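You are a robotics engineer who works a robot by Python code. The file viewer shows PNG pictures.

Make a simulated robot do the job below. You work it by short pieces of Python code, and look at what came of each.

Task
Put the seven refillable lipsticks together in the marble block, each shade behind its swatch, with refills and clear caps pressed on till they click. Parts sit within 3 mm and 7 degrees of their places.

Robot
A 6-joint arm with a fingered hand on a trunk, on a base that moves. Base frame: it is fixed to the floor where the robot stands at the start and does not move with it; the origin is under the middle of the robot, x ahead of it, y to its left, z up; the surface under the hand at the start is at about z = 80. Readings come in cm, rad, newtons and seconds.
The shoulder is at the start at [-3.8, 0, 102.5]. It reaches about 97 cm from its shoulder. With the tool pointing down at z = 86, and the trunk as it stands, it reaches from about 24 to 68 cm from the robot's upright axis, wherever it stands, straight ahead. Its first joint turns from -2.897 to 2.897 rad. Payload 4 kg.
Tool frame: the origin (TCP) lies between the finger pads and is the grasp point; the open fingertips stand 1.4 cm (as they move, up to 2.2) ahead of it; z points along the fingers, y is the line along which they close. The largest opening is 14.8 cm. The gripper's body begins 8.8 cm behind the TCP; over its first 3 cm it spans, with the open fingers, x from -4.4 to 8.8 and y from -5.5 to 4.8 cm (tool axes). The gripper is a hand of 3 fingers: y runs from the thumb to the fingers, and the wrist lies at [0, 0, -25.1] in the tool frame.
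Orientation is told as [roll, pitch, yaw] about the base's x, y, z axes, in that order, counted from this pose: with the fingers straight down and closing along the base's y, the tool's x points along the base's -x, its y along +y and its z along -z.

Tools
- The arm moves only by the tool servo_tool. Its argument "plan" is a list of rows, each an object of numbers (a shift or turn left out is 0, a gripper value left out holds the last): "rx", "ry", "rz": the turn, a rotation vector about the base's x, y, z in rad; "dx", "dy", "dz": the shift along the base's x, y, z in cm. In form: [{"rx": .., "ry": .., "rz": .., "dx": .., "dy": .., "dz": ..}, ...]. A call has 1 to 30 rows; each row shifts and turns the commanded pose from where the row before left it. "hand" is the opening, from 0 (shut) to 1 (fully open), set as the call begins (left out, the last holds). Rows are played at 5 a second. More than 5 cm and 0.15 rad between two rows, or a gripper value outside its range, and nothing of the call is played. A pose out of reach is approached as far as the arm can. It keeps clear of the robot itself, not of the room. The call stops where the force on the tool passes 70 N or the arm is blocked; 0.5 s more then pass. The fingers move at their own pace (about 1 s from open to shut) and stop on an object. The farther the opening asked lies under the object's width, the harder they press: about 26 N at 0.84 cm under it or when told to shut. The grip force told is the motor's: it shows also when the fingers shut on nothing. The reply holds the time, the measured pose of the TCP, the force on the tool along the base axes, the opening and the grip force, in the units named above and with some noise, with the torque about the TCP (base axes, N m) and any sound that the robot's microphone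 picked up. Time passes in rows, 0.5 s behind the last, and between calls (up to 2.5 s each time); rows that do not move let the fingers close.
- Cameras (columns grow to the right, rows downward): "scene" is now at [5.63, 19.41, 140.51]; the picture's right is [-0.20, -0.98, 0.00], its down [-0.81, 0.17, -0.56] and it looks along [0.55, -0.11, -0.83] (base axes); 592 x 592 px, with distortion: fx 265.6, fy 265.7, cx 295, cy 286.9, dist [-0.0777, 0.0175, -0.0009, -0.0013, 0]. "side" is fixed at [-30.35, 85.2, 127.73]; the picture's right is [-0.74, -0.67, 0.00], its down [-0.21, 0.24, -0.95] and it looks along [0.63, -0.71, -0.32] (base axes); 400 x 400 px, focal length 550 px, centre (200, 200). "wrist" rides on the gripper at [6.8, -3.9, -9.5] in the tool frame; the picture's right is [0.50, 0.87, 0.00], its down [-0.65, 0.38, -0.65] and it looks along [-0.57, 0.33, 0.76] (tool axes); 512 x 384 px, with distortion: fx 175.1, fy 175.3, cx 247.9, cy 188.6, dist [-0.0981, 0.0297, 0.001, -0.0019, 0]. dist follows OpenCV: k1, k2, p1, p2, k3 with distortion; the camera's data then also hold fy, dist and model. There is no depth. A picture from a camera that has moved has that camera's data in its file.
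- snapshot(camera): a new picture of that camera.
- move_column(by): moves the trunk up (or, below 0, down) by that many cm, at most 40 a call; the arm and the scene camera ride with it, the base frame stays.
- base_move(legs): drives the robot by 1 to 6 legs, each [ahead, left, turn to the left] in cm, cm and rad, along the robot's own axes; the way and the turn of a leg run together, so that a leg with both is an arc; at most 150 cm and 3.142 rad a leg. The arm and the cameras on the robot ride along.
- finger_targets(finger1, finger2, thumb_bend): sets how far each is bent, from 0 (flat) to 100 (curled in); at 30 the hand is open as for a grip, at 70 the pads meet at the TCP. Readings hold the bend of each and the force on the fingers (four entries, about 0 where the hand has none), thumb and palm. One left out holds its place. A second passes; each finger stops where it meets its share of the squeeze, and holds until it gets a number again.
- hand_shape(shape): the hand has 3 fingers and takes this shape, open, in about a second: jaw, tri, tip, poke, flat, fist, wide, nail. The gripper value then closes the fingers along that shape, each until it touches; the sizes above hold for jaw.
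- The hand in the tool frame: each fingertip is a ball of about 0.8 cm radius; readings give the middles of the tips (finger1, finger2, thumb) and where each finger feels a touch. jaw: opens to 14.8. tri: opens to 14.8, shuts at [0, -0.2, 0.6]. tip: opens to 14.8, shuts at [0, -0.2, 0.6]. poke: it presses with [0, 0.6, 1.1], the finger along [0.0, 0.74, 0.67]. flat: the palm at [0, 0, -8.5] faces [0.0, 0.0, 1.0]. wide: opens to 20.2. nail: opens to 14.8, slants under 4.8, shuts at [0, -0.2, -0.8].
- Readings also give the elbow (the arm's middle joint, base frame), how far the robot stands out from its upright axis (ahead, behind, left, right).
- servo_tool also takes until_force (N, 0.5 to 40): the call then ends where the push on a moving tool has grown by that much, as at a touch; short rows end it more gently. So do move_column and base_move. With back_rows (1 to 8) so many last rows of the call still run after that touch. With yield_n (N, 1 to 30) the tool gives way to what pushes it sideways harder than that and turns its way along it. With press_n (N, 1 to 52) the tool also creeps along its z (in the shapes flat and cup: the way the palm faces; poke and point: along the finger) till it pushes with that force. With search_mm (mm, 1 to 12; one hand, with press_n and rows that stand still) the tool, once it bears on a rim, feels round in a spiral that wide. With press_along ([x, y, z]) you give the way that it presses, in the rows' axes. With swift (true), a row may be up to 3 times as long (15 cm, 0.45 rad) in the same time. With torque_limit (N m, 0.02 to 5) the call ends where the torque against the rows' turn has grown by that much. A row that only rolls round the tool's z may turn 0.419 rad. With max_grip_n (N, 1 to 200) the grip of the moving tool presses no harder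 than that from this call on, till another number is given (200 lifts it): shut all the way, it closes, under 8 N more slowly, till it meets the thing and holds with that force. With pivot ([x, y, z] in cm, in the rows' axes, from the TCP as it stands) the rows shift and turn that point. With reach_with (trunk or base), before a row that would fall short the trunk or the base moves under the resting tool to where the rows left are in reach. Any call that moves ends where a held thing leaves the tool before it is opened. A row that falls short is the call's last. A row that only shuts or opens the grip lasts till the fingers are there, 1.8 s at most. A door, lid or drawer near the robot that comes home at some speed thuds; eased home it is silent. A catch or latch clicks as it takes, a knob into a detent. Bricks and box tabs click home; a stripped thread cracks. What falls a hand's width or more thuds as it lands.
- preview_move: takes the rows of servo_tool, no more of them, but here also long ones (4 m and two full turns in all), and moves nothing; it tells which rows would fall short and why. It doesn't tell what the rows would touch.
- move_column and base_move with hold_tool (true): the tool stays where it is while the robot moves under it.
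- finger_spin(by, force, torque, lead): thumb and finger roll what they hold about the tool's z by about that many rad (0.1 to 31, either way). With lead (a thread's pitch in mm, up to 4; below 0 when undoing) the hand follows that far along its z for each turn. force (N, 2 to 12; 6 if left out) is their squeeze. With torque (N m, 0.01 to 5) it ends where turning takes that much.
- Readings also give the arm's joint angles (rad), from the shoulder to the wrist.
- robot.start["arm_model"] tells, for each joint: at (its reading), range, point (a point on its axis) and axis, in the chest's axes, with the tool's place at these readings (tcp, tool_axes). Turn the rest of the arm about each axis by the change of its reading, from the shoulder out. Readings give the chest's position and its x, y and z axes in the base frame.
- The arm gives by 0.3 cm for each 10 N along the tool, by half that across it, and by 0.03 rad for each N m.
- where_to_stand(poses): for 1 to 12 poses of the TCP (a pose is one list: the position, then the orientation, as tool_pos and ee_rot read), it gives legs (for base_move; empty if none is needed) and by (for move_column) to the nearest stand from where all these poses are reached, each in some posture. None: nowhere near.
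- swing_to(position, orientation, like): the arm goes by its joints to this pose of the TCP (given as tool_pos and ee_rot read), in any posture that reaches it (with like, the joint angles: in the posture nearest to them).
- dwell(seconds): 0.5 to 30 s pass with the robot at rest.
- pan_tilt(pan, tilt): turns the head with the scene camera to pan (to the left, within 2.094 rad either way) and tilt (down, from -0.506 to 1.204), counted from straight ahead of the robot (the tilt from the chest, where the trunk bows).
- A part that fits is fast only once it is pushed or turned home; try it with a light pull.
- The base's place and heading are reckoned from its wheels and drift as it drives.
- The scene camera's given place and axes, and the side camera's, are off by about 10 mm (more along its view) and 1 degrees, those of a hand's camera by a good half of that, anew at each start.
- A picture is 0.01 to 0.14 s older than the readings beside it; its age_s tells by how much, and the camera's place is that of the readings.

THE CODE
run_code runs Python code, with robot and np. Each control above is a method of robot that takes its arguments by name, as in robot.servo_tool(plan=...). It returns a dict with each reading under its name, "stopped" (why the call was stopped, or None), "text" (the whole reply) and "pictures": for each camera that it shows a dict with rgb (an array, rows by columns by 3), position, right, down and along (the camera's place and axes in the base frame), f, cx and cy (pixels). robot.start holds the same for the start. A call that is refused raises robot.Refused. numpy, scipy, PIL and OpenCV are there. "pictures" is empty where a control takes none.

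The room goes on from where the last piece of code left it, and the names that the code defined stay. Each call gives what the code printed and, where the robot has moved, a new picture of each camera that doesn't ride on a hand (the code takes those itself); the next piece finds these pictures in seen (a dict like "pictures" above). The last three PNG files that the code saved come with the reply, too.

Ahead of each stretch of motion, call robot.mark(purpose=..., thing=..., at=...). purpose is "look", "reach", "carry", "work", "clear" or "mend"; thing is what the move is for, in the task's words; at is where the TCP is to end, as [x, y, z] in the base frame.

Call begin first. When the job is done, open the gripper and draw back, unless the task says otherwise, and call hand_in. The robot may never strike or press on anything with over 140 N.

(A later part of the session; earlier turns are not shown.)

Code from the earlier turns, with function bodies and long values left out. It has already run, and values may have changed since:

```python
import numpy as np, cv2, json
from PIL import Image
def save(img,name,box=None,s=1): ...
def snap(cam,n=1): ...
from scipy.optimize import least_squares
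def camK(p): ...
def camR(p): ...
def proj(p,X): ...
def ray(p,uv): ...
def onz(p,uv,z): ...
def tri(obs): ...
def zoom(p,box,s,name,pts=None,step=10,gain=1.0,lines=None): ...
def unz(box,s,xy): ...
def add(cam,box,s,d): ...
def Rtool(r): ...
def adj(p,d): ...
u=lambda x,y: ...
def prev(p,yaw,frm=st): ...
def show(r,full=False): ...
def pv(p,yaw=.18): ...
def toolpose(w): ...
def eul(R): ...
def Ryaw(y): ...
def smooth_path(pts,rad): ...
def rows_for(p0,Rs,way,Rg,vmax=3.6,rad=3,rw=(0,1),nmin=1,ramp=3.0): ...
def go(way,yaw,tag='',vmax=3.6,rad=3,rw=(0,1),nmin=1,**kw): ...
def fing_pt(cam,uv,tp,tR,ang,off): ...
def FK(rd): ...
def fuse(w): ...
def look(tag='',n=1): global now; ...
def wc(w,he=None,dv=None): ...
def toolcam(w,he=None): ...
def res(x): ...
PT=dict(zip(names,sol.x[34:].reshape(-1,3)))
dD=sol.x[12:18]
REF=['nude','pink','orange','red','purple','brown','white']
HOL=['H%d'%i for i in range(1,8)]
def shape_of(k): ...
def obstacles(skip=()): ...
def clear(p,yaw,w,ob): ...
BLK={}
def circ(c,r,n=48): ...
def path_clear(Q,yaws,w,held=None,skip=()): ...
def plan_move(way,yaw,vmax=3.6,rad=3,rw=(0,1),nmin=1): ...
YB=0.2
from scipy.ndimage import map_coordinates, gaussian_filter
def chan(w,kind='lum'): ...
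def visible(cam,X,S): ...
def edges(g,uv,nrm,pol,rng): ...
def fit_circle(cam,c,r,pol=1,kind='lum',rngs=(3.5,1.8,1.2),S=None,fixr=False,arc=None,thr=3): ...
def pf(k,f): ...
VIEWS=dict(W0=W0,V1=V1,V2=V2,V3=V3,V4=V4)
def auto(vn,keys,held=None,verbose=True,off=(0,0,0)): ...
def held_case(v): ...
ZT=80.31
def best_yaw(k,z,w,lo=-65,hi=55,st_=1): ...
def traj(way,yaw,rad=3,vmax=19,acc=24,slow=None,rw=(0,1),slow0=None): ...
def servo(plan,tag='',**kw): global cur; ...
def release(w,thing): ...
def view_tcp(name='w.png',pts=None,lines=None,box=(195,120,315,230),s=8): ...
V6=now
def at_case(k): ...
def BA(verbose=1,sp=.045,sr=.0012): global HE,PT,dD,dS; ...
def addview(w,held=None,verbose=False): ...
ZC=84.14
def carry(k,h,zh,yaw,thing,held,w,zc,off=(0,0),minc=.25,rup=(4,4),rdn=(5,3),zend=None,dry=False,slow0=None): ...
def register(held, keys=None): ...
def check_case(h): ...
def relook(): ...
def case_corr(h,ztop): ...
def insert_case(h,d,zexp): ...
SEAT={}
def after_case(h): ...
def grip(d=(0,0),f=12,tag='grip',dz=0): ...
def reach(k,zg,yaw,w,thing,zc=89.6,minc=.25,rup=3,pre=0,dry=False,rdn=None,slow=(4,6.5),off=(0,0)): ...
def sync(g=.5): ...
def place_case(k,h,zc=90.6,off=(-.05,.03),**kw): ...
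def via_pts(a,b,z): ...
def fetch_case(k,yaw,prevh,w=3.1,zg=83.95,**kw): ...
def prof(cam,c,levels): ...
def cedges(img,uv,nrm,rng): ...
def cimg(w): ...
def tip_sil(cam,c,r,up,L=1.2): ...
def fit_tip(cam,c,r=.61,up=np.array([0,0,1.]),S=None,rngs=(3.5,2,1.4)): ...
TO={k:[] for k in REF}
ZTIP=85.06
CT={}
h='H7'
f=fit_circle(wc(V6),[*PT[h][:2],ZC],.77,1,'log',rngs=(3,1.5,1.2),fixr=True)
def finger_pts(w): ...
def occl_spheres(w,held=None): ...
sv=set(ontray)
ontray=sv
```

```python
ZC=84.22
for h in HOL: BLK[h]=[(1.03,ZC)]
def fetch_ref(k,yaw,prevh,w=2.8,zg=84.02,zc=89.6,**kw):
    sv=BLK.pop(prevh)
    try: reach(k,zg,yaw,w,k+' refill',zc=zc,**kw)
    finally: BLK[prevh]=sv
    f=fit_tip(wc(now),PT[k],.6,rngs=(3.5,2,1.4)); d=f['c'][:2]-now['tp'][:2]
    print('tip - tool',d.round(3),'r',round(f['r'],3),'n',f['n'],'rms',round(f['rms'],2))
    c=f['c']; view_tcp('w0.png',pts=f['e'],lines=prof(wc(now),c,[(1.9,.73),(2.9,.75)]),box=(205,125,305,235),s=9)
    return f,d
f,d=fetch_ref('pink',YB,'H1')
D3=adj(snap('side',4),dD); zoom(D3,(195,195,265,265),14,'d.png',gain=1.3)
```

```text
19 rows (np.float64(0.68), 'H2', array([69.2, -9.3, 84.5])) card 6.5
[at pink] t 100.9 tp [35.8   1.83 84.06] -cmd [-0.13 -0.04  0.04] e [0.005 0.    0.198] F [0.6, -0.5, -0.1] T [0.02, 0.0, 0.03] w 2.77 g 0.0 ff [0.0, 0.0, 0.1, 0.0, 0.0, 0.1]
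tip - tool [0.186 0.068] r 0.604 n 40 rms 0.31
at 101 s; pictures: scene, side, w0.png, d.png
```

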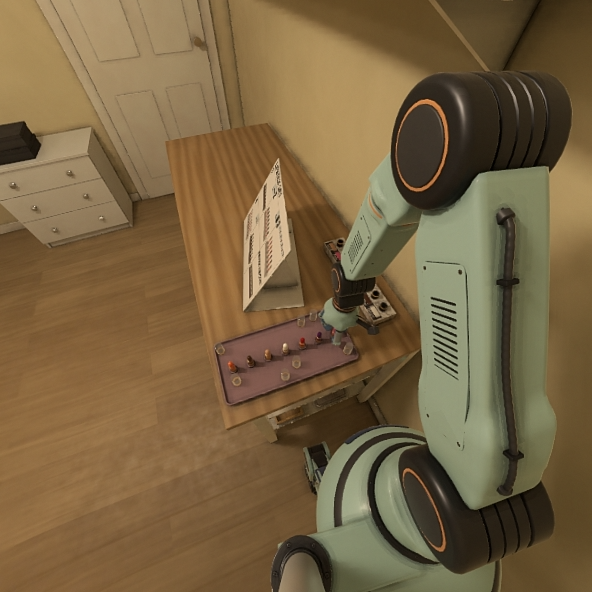

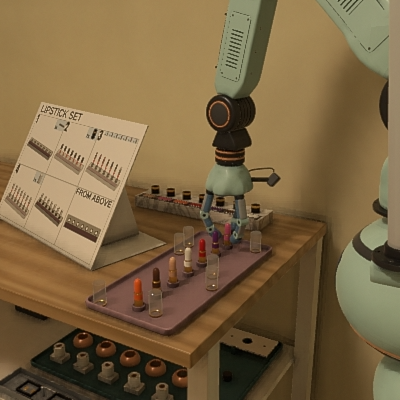

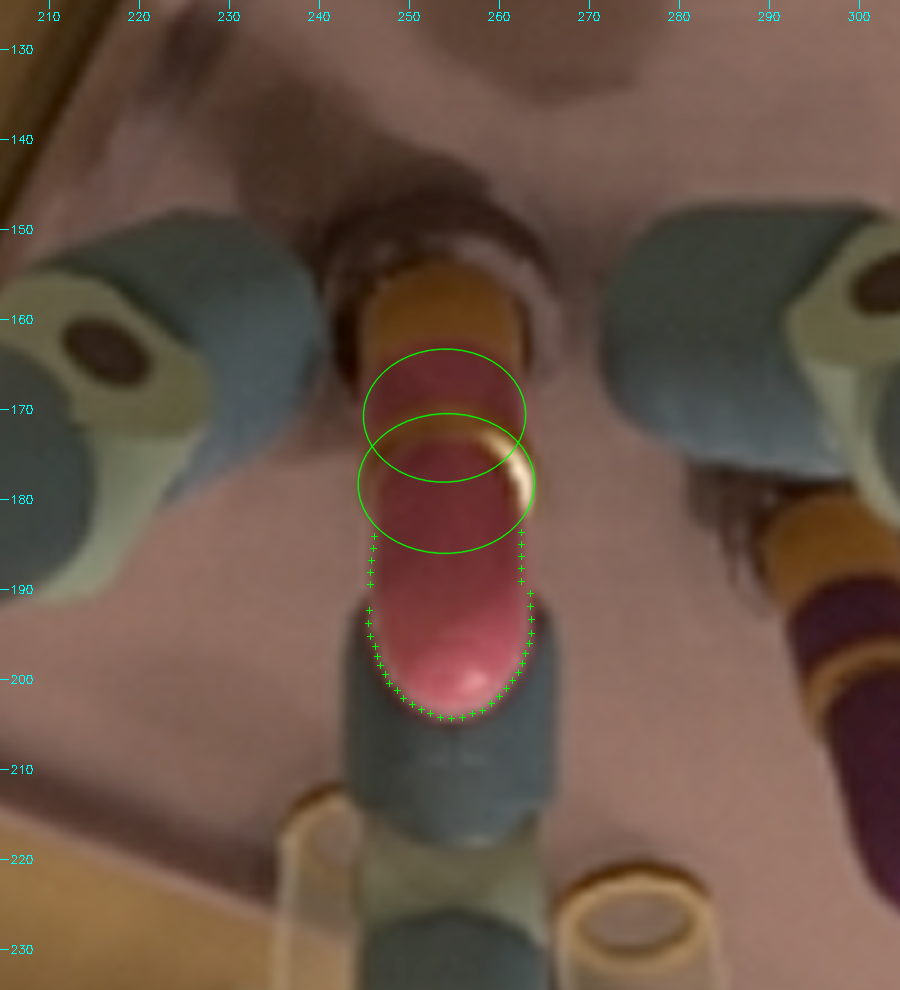

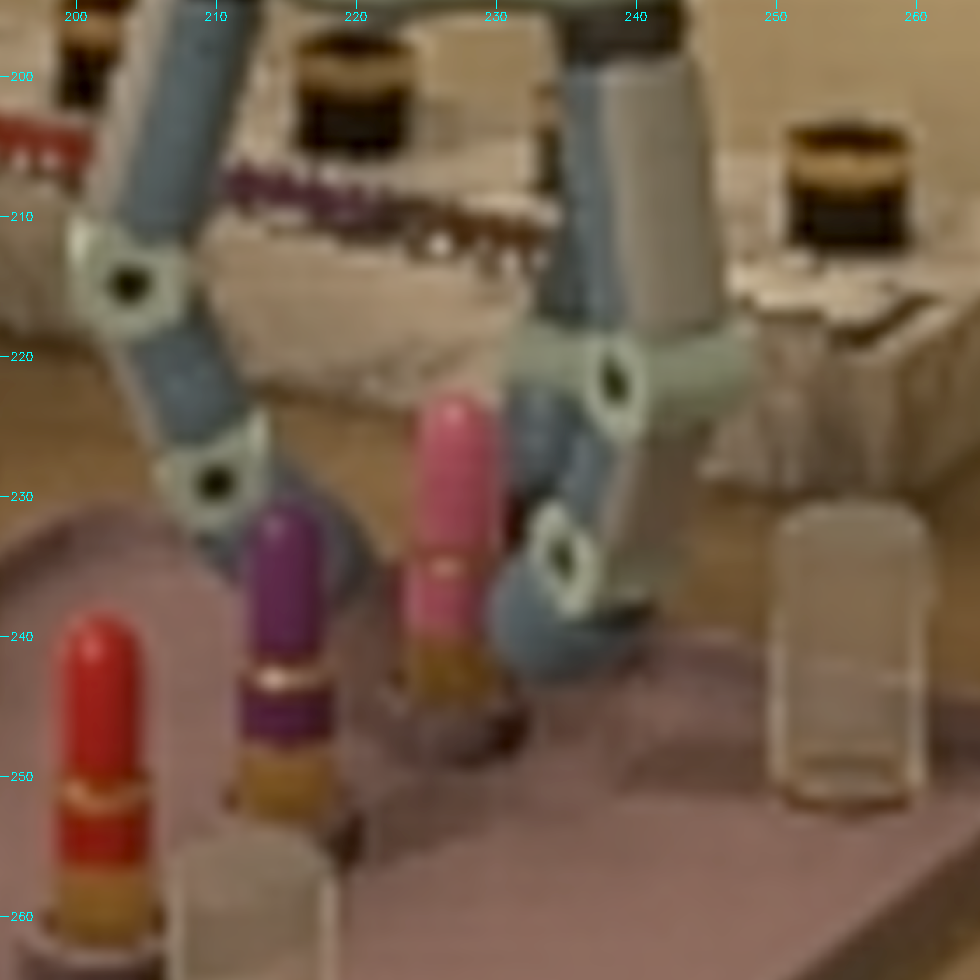

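```python
sync(.5); zg=now['tp'][2]
grip(d*.85,f=16,dz=-.03)
def held_ref(v,show=True):
    tc=toolcam(v); f=fit_tip(tc,[0,0,ZR-5.55+.8],.6,up=np.array([0,0,-1.]),rngs=(4,2,1.4))
    return f
ZR=zg-ZT-.03
f=held_ref(now); print(ZR,f['c'].round(3),f['r'],f['n'])
tc=toolcam(now)
view_tcp('w.png',pts=f['e'],lines=[proj(tc,circ([0,0,ZR-z],r_)) for z,r_ in [(0,.72),(1.9,.73),(2.9,.75)]],box=(215,135,295,215),s=12)
D3=adj(snap('side',4),dD); zoom(D3,(205,210,255,260),18,'d.png',gain=1.3)
```

```text
[grip] t 102.0 tp [36.05  1.89 84.03] -cmd [ 0.03 -0.02  0.02] e [0.006 0.001 0.198] F [0.4, 0.4, -0.1] T [-0.02, 0.0, -0.02] w 0.97 g 16.3 ff [9.7, 9.3, 0.0, 0.0, 9.3, 0.1]
     mean force: [0.16, 0.05, 0.61]
    touch [[0.69, 0.45, 0.54], [-0.61, 0.46, 0.5], [-0.03, -0.83, 0.71]]
3.7204148481265675 [-0.042  0.016 -1.03 ] 0.6230379378054526 38
at 102 s; pictures: scene, side, w.png, d.png
```

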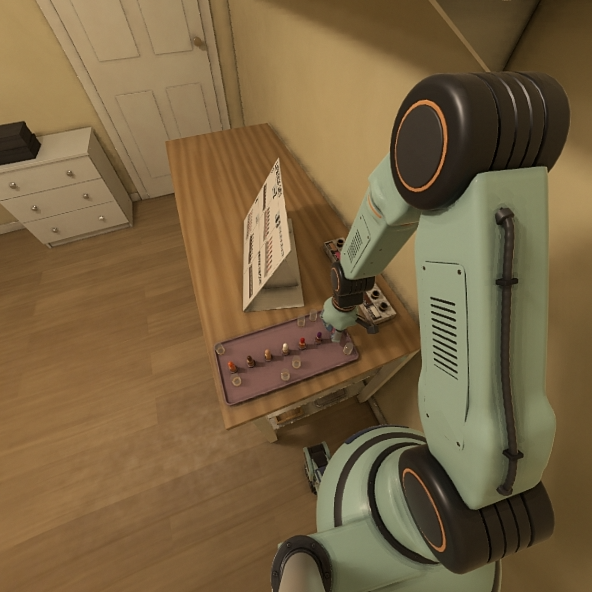

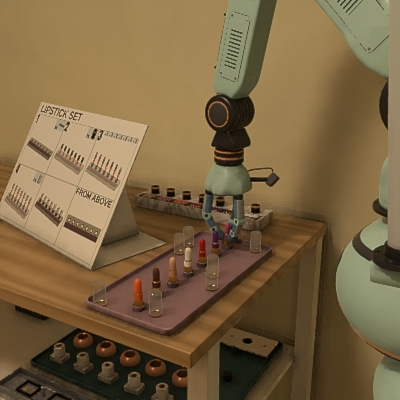

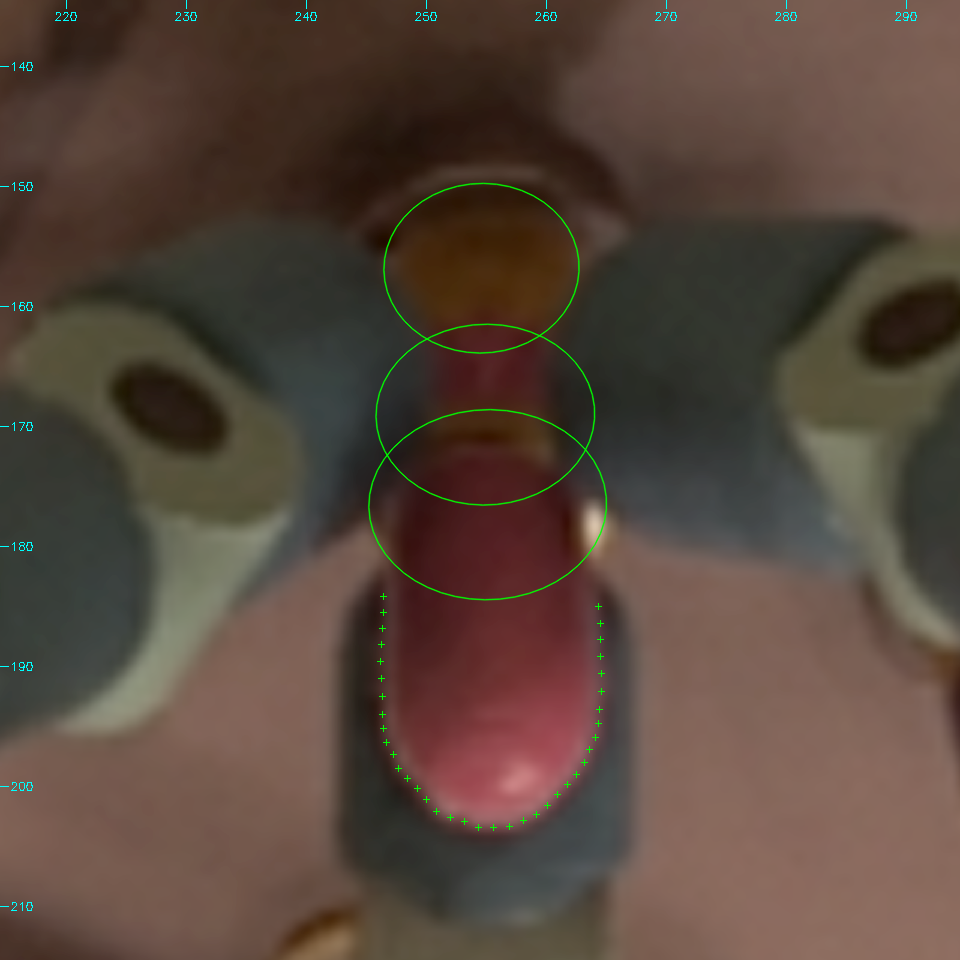

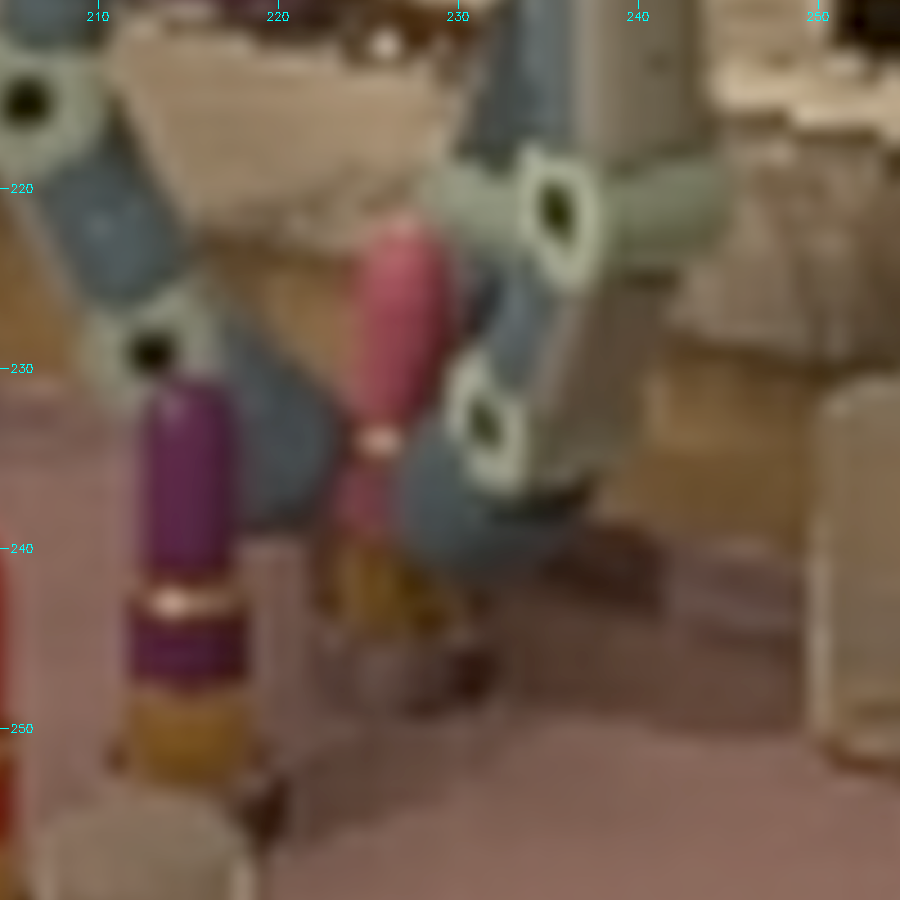

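```python
off=CT['H2'][:2]-PT['H2'][:2]-[.045,.04]
carry('pink','H2',88.75,YB,'pink refill',(.75,3.7),1.2,90.8,off=off,zend=85.9,rup=(4,4),rdn=(5,1.6),slow0=(1.2,5))
f=held_ref(now); print(f['c'].round(3),f['r'],f['n'])
tc=toolcam(now); w=wc(now)
view_tcp('w.png',box=(220,130,290,200),s=14)
view_tcp('w2.png',pts=f['e'],lines=[proj(tc,circ([0,0,ZR-.08-z],r_)) for z,r_ in [(0,.72)]]+[proj(w,circ([*(PT['H2'][:2]+off),ZC],r_)) for r_ in (.77,1.04)],box=(190,90,330,230),s=7)
D3=adj(snap('side',4),dD); zoom(D3,(140,150,205,215),15,'d.png',gain=1.3)
```

```text
17 rows ((np.float64(2.29), 'K4', array([36. ,  1.9, 84. ])), (np.float64(2.98), 'H3', array([61.1, -8.7, 90.7])), np.float64(7.1))
[over H2] t 105.7 tp [ 64.44 -10.11  88.74] -cmd [-0.08  0.06 -0.01] e [0.006 0.002 0.198] F [0.0, -0.1, -0.1] T [-0.01, 0.04, 0.02] w 1.05 g 16.0 ff [15.3, 15.5, 0.0, 0.0, 13.8, 0.1]
[-0.085  0.082 -1.03 ] 0.6481099948856813 36
at 106 s; pictures: scene, side, w.png, w2.png, d.png
```

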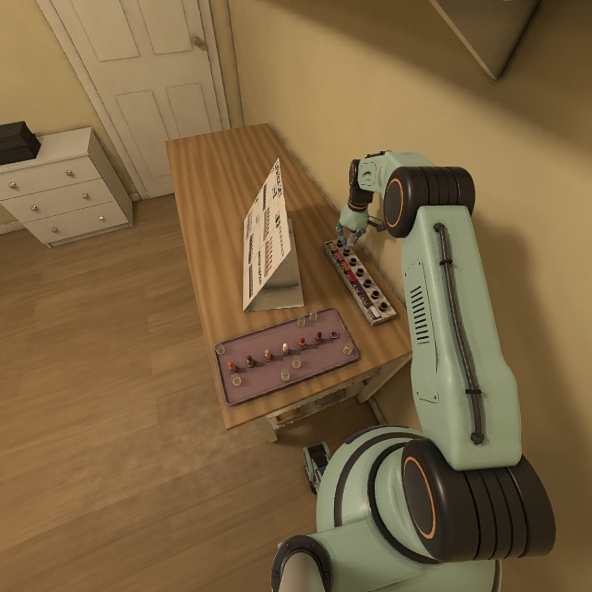

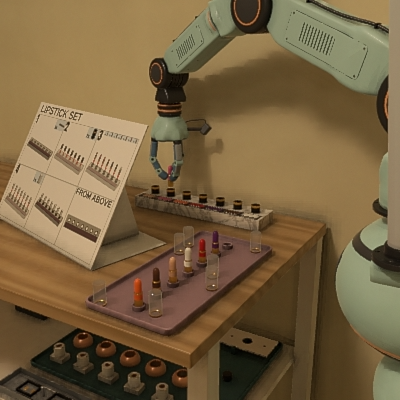

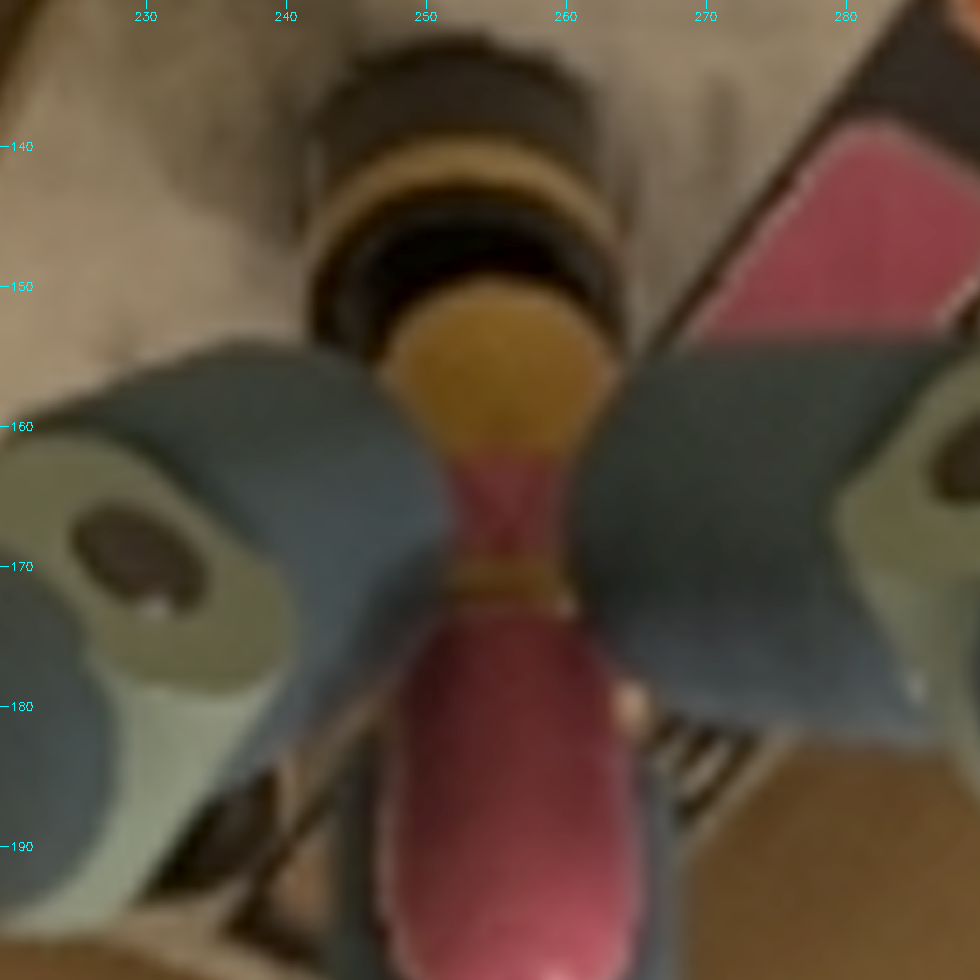

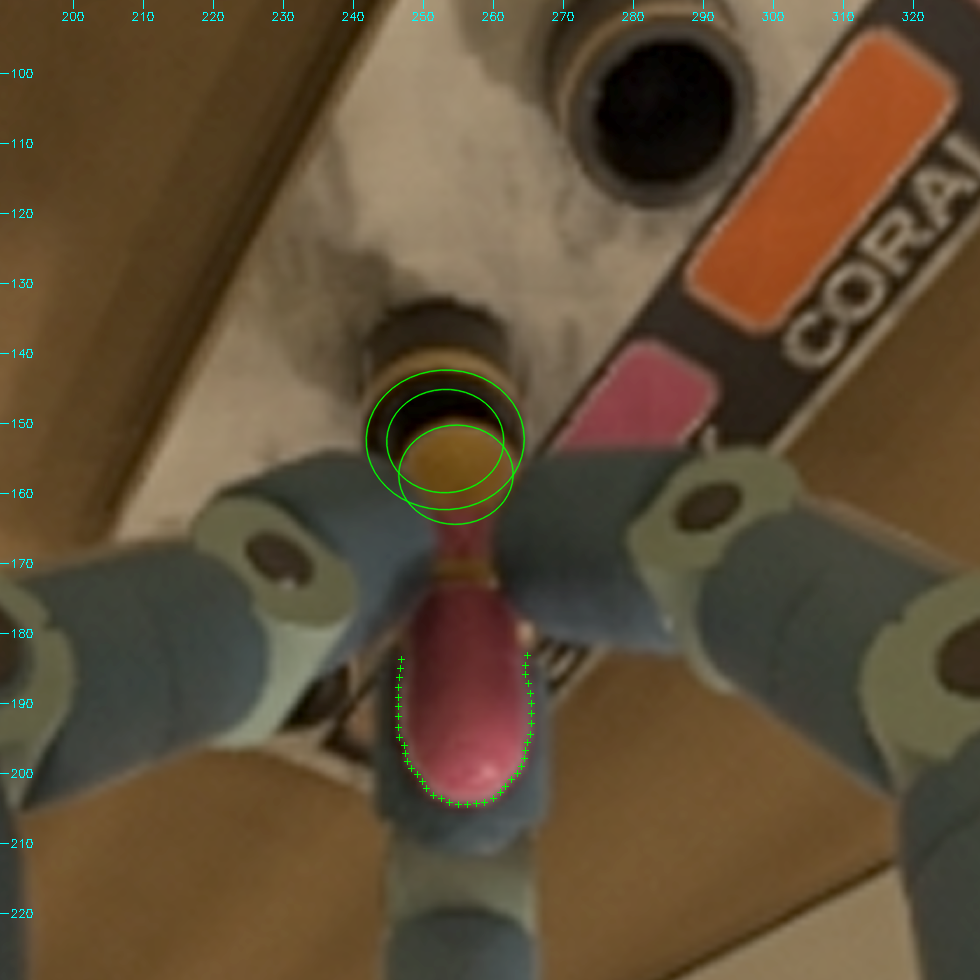

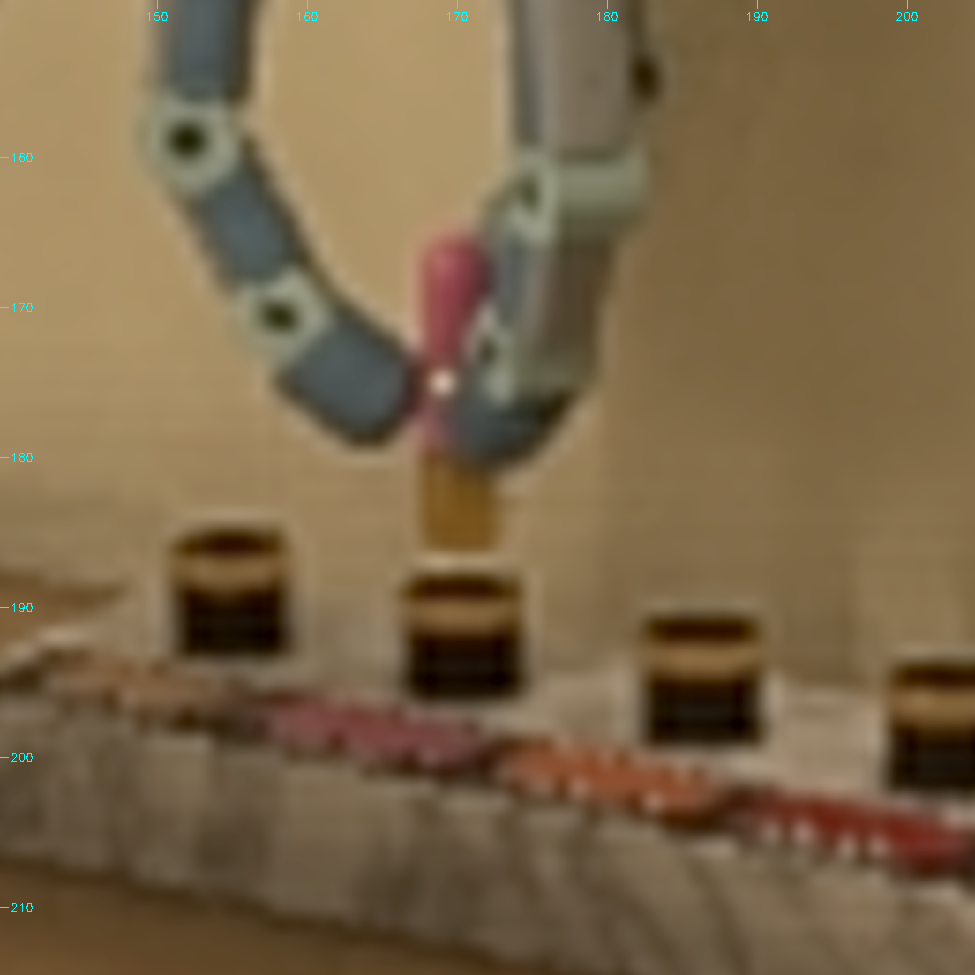

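```python
def side_axis(Dc,c,z0,z1,r,kind):
    # sideways offset (cm, along the side camera's right) of an upright cylinder near c
    rt=np.array(Dc['right']); zs=np.arange(z0,z1,.1); img=cimg(Dc); o=[]
    v=np.array([c[0],c[1],0])-Dc['position']; v[2]=0; v/=np.linalg.norm(v); e2=np.array([v[1],-v[0],0])
    for sg in (1,-1):
        X=np.array([[c[0],c[1],z] for z in zs])+sg*r*e2; uv=proj(Dc,X); du=proj(Dc,X+.01*e2)-uv; sc=np.linalg.norm(du,axis=1); nr=du/sc[:,None]
        e,s_=cedges(img,uv,nr,1.6); m=s_>3
        o.append(np.median((np.sum((e-uv)*nr,1)/sc*.01)[m]) if m.any() else np.nan)
    return (o[0]+o[1])/2,r+(o[0]-o[1])/2,e2[:2]
def ref_corr(h,zr,nside=4):
    w=wc(now); tc=toolcam(now); c0=np.array([*CT[h][:2],ZC])
    b=fit_circle(tc,[0,0,zr],.73,-1,'yel',arc=(0,70),fixr=True,rngs=(3,1.5,1.2),thr=2)
    c=fit_circle(w,c0,1.04,1,'yel',arc=(0,72),fixr=True,rngs=(2,1.5,1.2),thr=2)
    tip=fit_tip(tc,[0,0,zr-4.75],.62,up=np.array([0,0,-1.]),rngs=(4,2,1.4))
    B=now['tp']+now['tR']@b['c']; dw=c['c'][:2]-B[:2]
    Dc=adj(snap('side',nside),dD)
    ob,rb,e2=side_axis(Dc,B,B[2]+.25,B[2]+1.3,.73,0); oc,rc,_=side_axis(Dc,c['c'],ZC-1.2,ZC-.15,1.02,0)
    print('foot',b['c'][:2].round(2),b['n'],'tip',tip['c'][:2].round(2),'case-CT',(c['c']-c0)[:2].round(2),c['n'],'wrist d',dw.round(3),'side extra',round(oc-ob,3),'(r',round(rb,2),round(rc,2),') e2',e2.round(2))
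    view_tcp('w.png',pts=list(b['e'])+list(c['e'])+list(tip['e']),box=(220,125,290,210),s=11)
    return dw,(oc-ob),e2
dw,ex,e2=ref_corr('H2',ZR-.08)
```

```text
foot [ 0.06 -0.03] 27 tip [-0.02  0.04] case-CT [ 0.01 -0.05] 29 wrist d [ 0.199 -0.051] side extra 0.142 (r 0.67 1.03 ) e2 [-0.71 -0.7 ]
at 106 s; pictures: w.png
```

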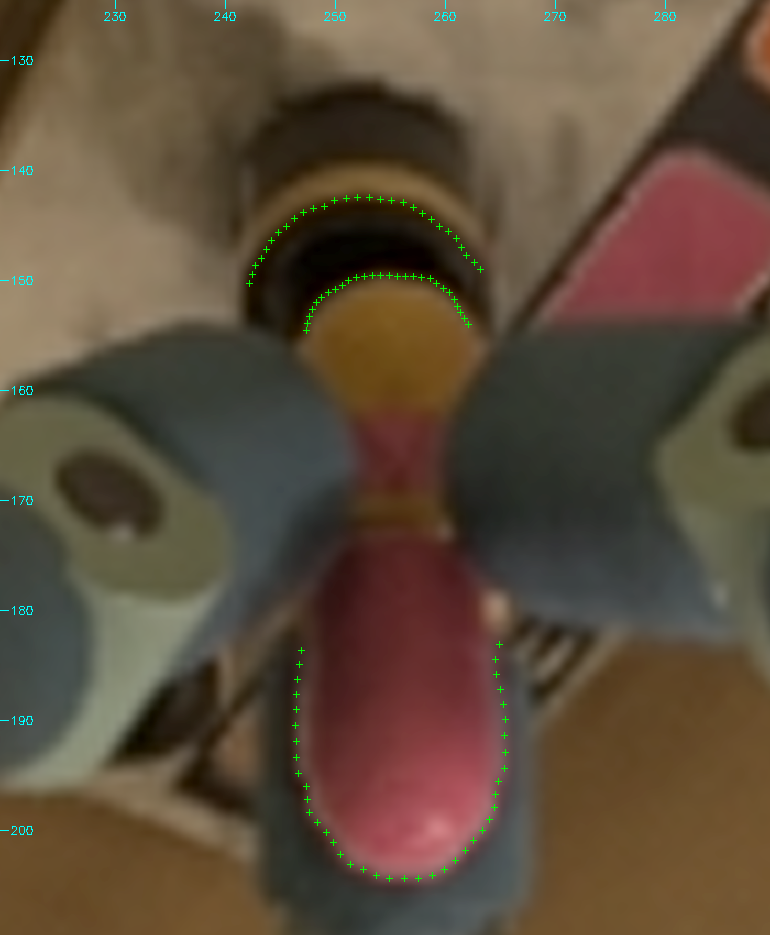

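```python
def ref_corr(h,zr,nside=3):
    w=wc(now); tc=toolcam(now); c0=np.array([*CT[h][:2],ZC])
    b=fit_circle(tc,[0,0,zr],.73,-1,'lum',arc=(0,62),fixr=True,rngs=(2.5,1.5,1.2),thr=3)
    c=fit_circle(w,c0,1.04,1,'lum',arc=(0,72),fixr=True,rngs=(2,1.5,1.2),thr=3)
    tip=fit_tip(tc,[0,0,zr-4.75],.62,up=np.array([0,0,-1.]),rngs=(4,2,1.4))
    B=now['tp']+now['tR']@b['c']; dw=c['c'][:2]-B[:2]
    Dc=adj(snap('side',nside),dD)
    ob,rb,e2=side_axis(Dc,B,B[2]+.25,B[2]+1.3,.7,0); oc,rc,_=side_axis(Dc,c['c'],ZC-1.2,ZC-.15,1.02,0)
    ex=oc-ob
    print('foot',b['c'][:2].round(2),b['n'],'tip',None if tip is None else tip['c'][:2].round(2),'case-CT',(c['c']-c0)[:2].round(2),c['n'],'wrist d',dw.round(3),'side extra',round(ex,3),'(r',round(rb,2),round(rc,2),')')
    view_tcp('w.png',pts=list(b['e'])+list(c['e'])+([] if tip is None else list(tip['e'])),box=(220,125,290,210),s=11)
    ex=0 if not np.isfinite(ex) or abs(ex)>.25 else ex
    return dw+.5*ex*e2
d=ref_corr('H2',ZR-.08); print(d)
assert np.hypot(*d)<.35
rows=[dict(dx=float(d[0]*.7),dy=float(d[1]*.7),dz=-.2),dict(dx=float(d[0]*.3),dy=float(d[1]*.3),dz=-.25)]+[dict(dz=-.25)]*11
robot.mark(purpose='work',thing='pink refill',at=[float(CT['H2'][0]),float(CT['H2'][1]),85.9])
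r=servo(rows,'into H2',until_force=4)
print('foot below rim',ZC-(now['tp'][2]-(ZR-.08)),r.get('touch'))
view_tcp('w2.png',box=(220,125,290,210),s=11)
D3=adj(snap('side',4),dD); zoom(D3,(140,155,205,215),15,'d.png',gain=1.3)
```

```text
foot [ 0.05 -0.  ] 24 tip [-0.02  0.04] case-CT [-0.04 -0.08] 29 wrist d [ 0.147 -0.11 ] side extra 0.058 (r 0.67 1.03 )
[ 0.12692048 -0.13017753]
[into H2] t 108.7 tp [ 64.69 -10.28  86.25] -cmd [0.04 0.03 0.02] e [0.005 0.001 0.199] F [-1.1, -0.1, 1.6] T [0.01, -0.01, 0.0] w 1.03 g 15.5 ff [16.6, 16.3, 0.0, 0.0, 13.9, 0.0]
     heard: snap | stopped in row 13: the force on the tool changed by as much as was asked; the commanded pose now lies on the row's line, as far along as the tool got
foot below rim 1.6100435748687545 [[0.6, 0.53, 0.61], [-0.55, 0.53, 0.47], [-0.04, -0.73, 0.45]]
at 109 s; pictures: scene, side, w.png, w2.png, d.png
```

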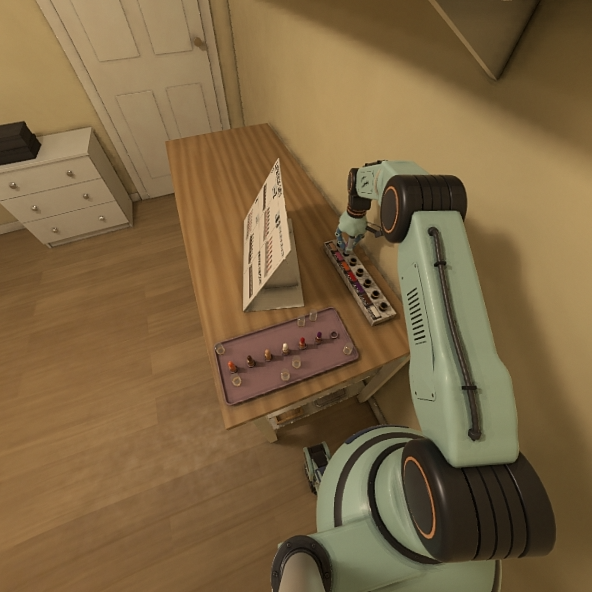

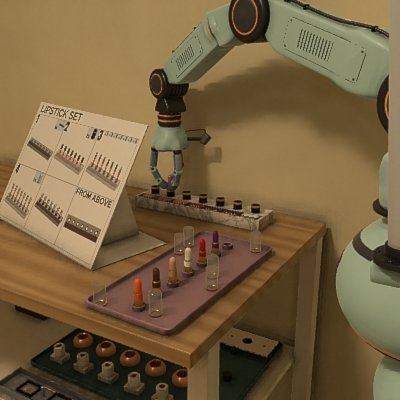

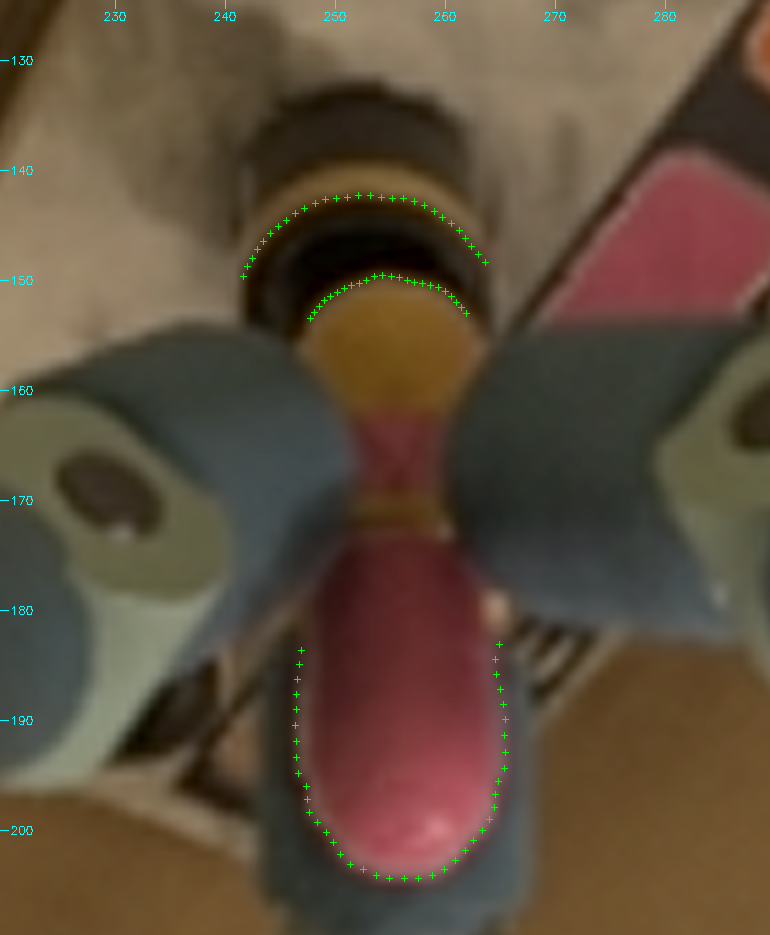

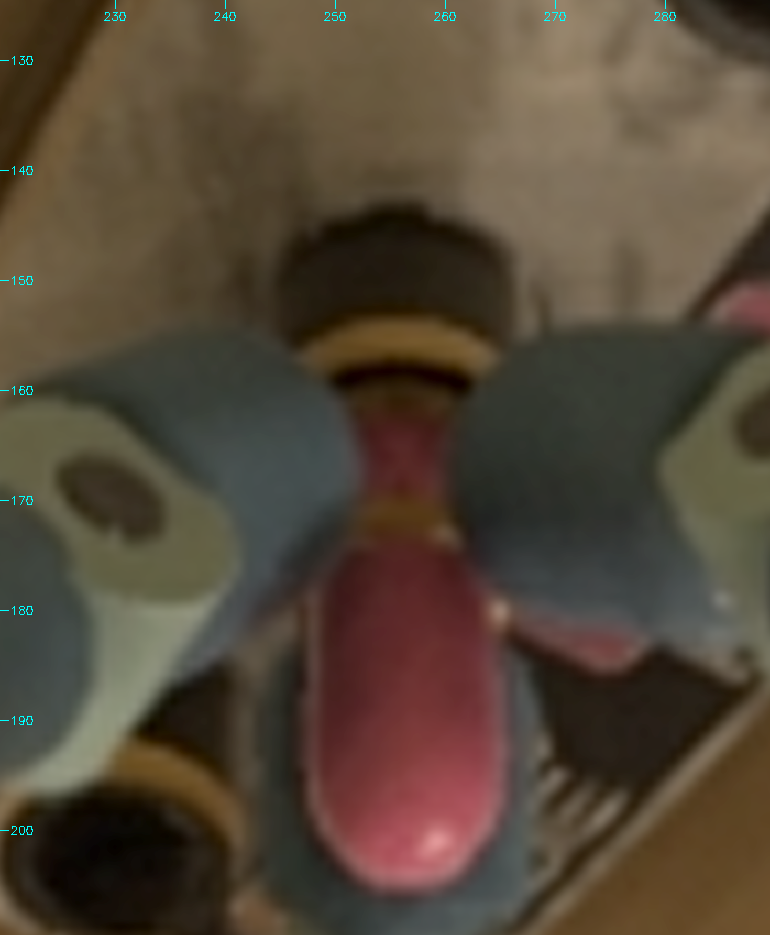

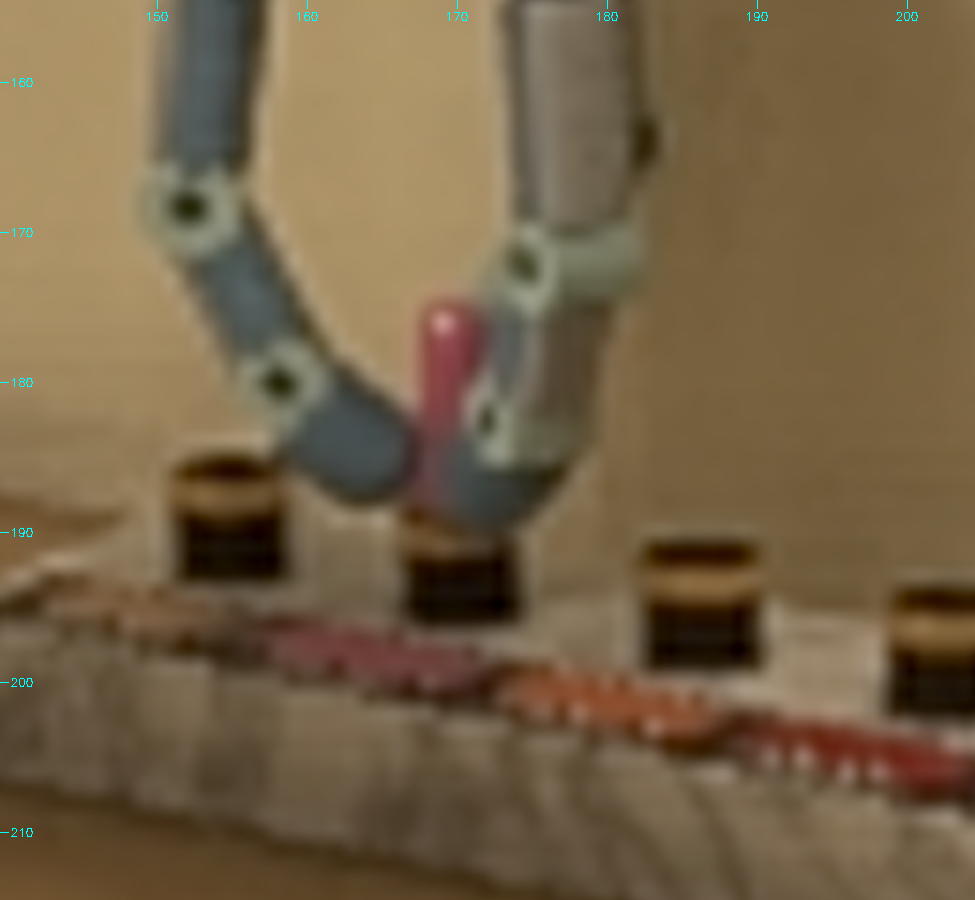

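```python
a=now
r=servo([dict(dz=-.12)]*3+[{}],'press H2',until_force=13)
print(r.get('touch'),r['fingertips'])
im=np.hstack([zoom(a,(235,135,277,210),12,None,gain=1.3),zoom(now,(235,135,277,210),12,None,gain=1.3)]); Image.fromarray(im).save('w.png')
```

```text
[press H2] t 109.7 tp [ 64.67 -10.38  86.26] -cmd [ 0.02 -0.08  0.39] e [0.005 0.    0.199] F [-2.3, 0.5, 5.8] T [0.01, 0.04, -0.01] w 1.07 g 16.2 ff [17.8, 16.9, 0.0, 0.1, 13.8, 0.0]
[[0.6, 0.45, 0.6], [-0.62, 0.6, 0.48], [-0.06, -0.79, 0.45]] [[1.04, 0.64, 0.62], [-1.04, 0.73, 0.54], [-0.09, -1.23, 0.55]]
at 110 s; pictures: scene, side, w.png
```

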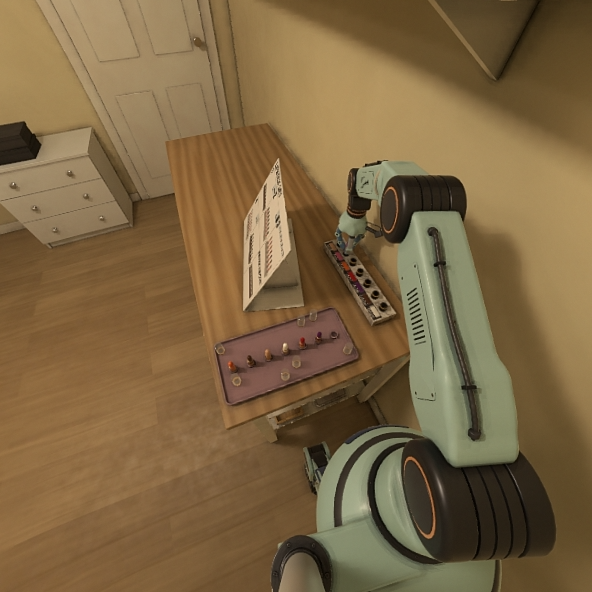

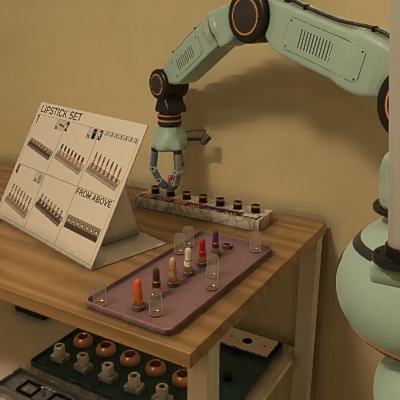

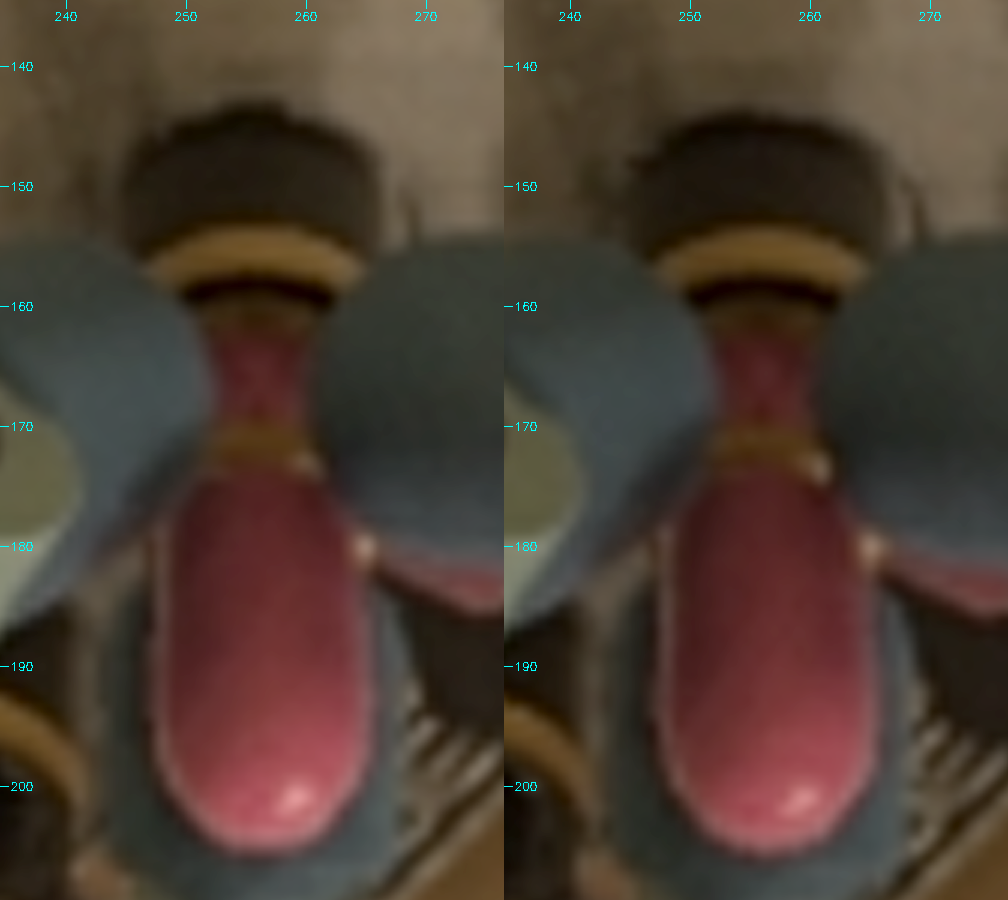

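```python
r=servo([dict(dz=-.17)]*3+[{}],'press H2',until_force=9)
print(r.get('touch'),r['fingertips'])
im=np.hstack([zoom(a,(235,135,277,210),12,None,gain=1.3),zoom(now,(235,135,277,210),12,None,gain=1.3)]); Image.fromarray(im).save('w.png')
```

```text
[press H2] t 111.2 tp [ 64.65 -10.39  86.24] -cmd [ 0.01 -0.08  0.06] e [0.005 0.001 0.199] F [-2.4, 0.2, 4.3] T [0.05, 0.03, 0.02] w 1.14 g 15.9 ff [18.1, 17.0, 0.1, 0.0, 13.7, 0.0]
     stopped in row 4: the force on the tool changed by as much as was asked; the commanded pose now lies on the row's line, as far along as the tool got
[[0.54, 0.53, 0.59], [-0.67, 0.55, 0.47], [-0.04, -0.75, 0.55]] [[1.02, 0.69, 0.44], [-1.04, 0.73, 0.54], [-0.09, -1.23, 0.55]]
at 111 s; pictures: scene, side, w.png
```

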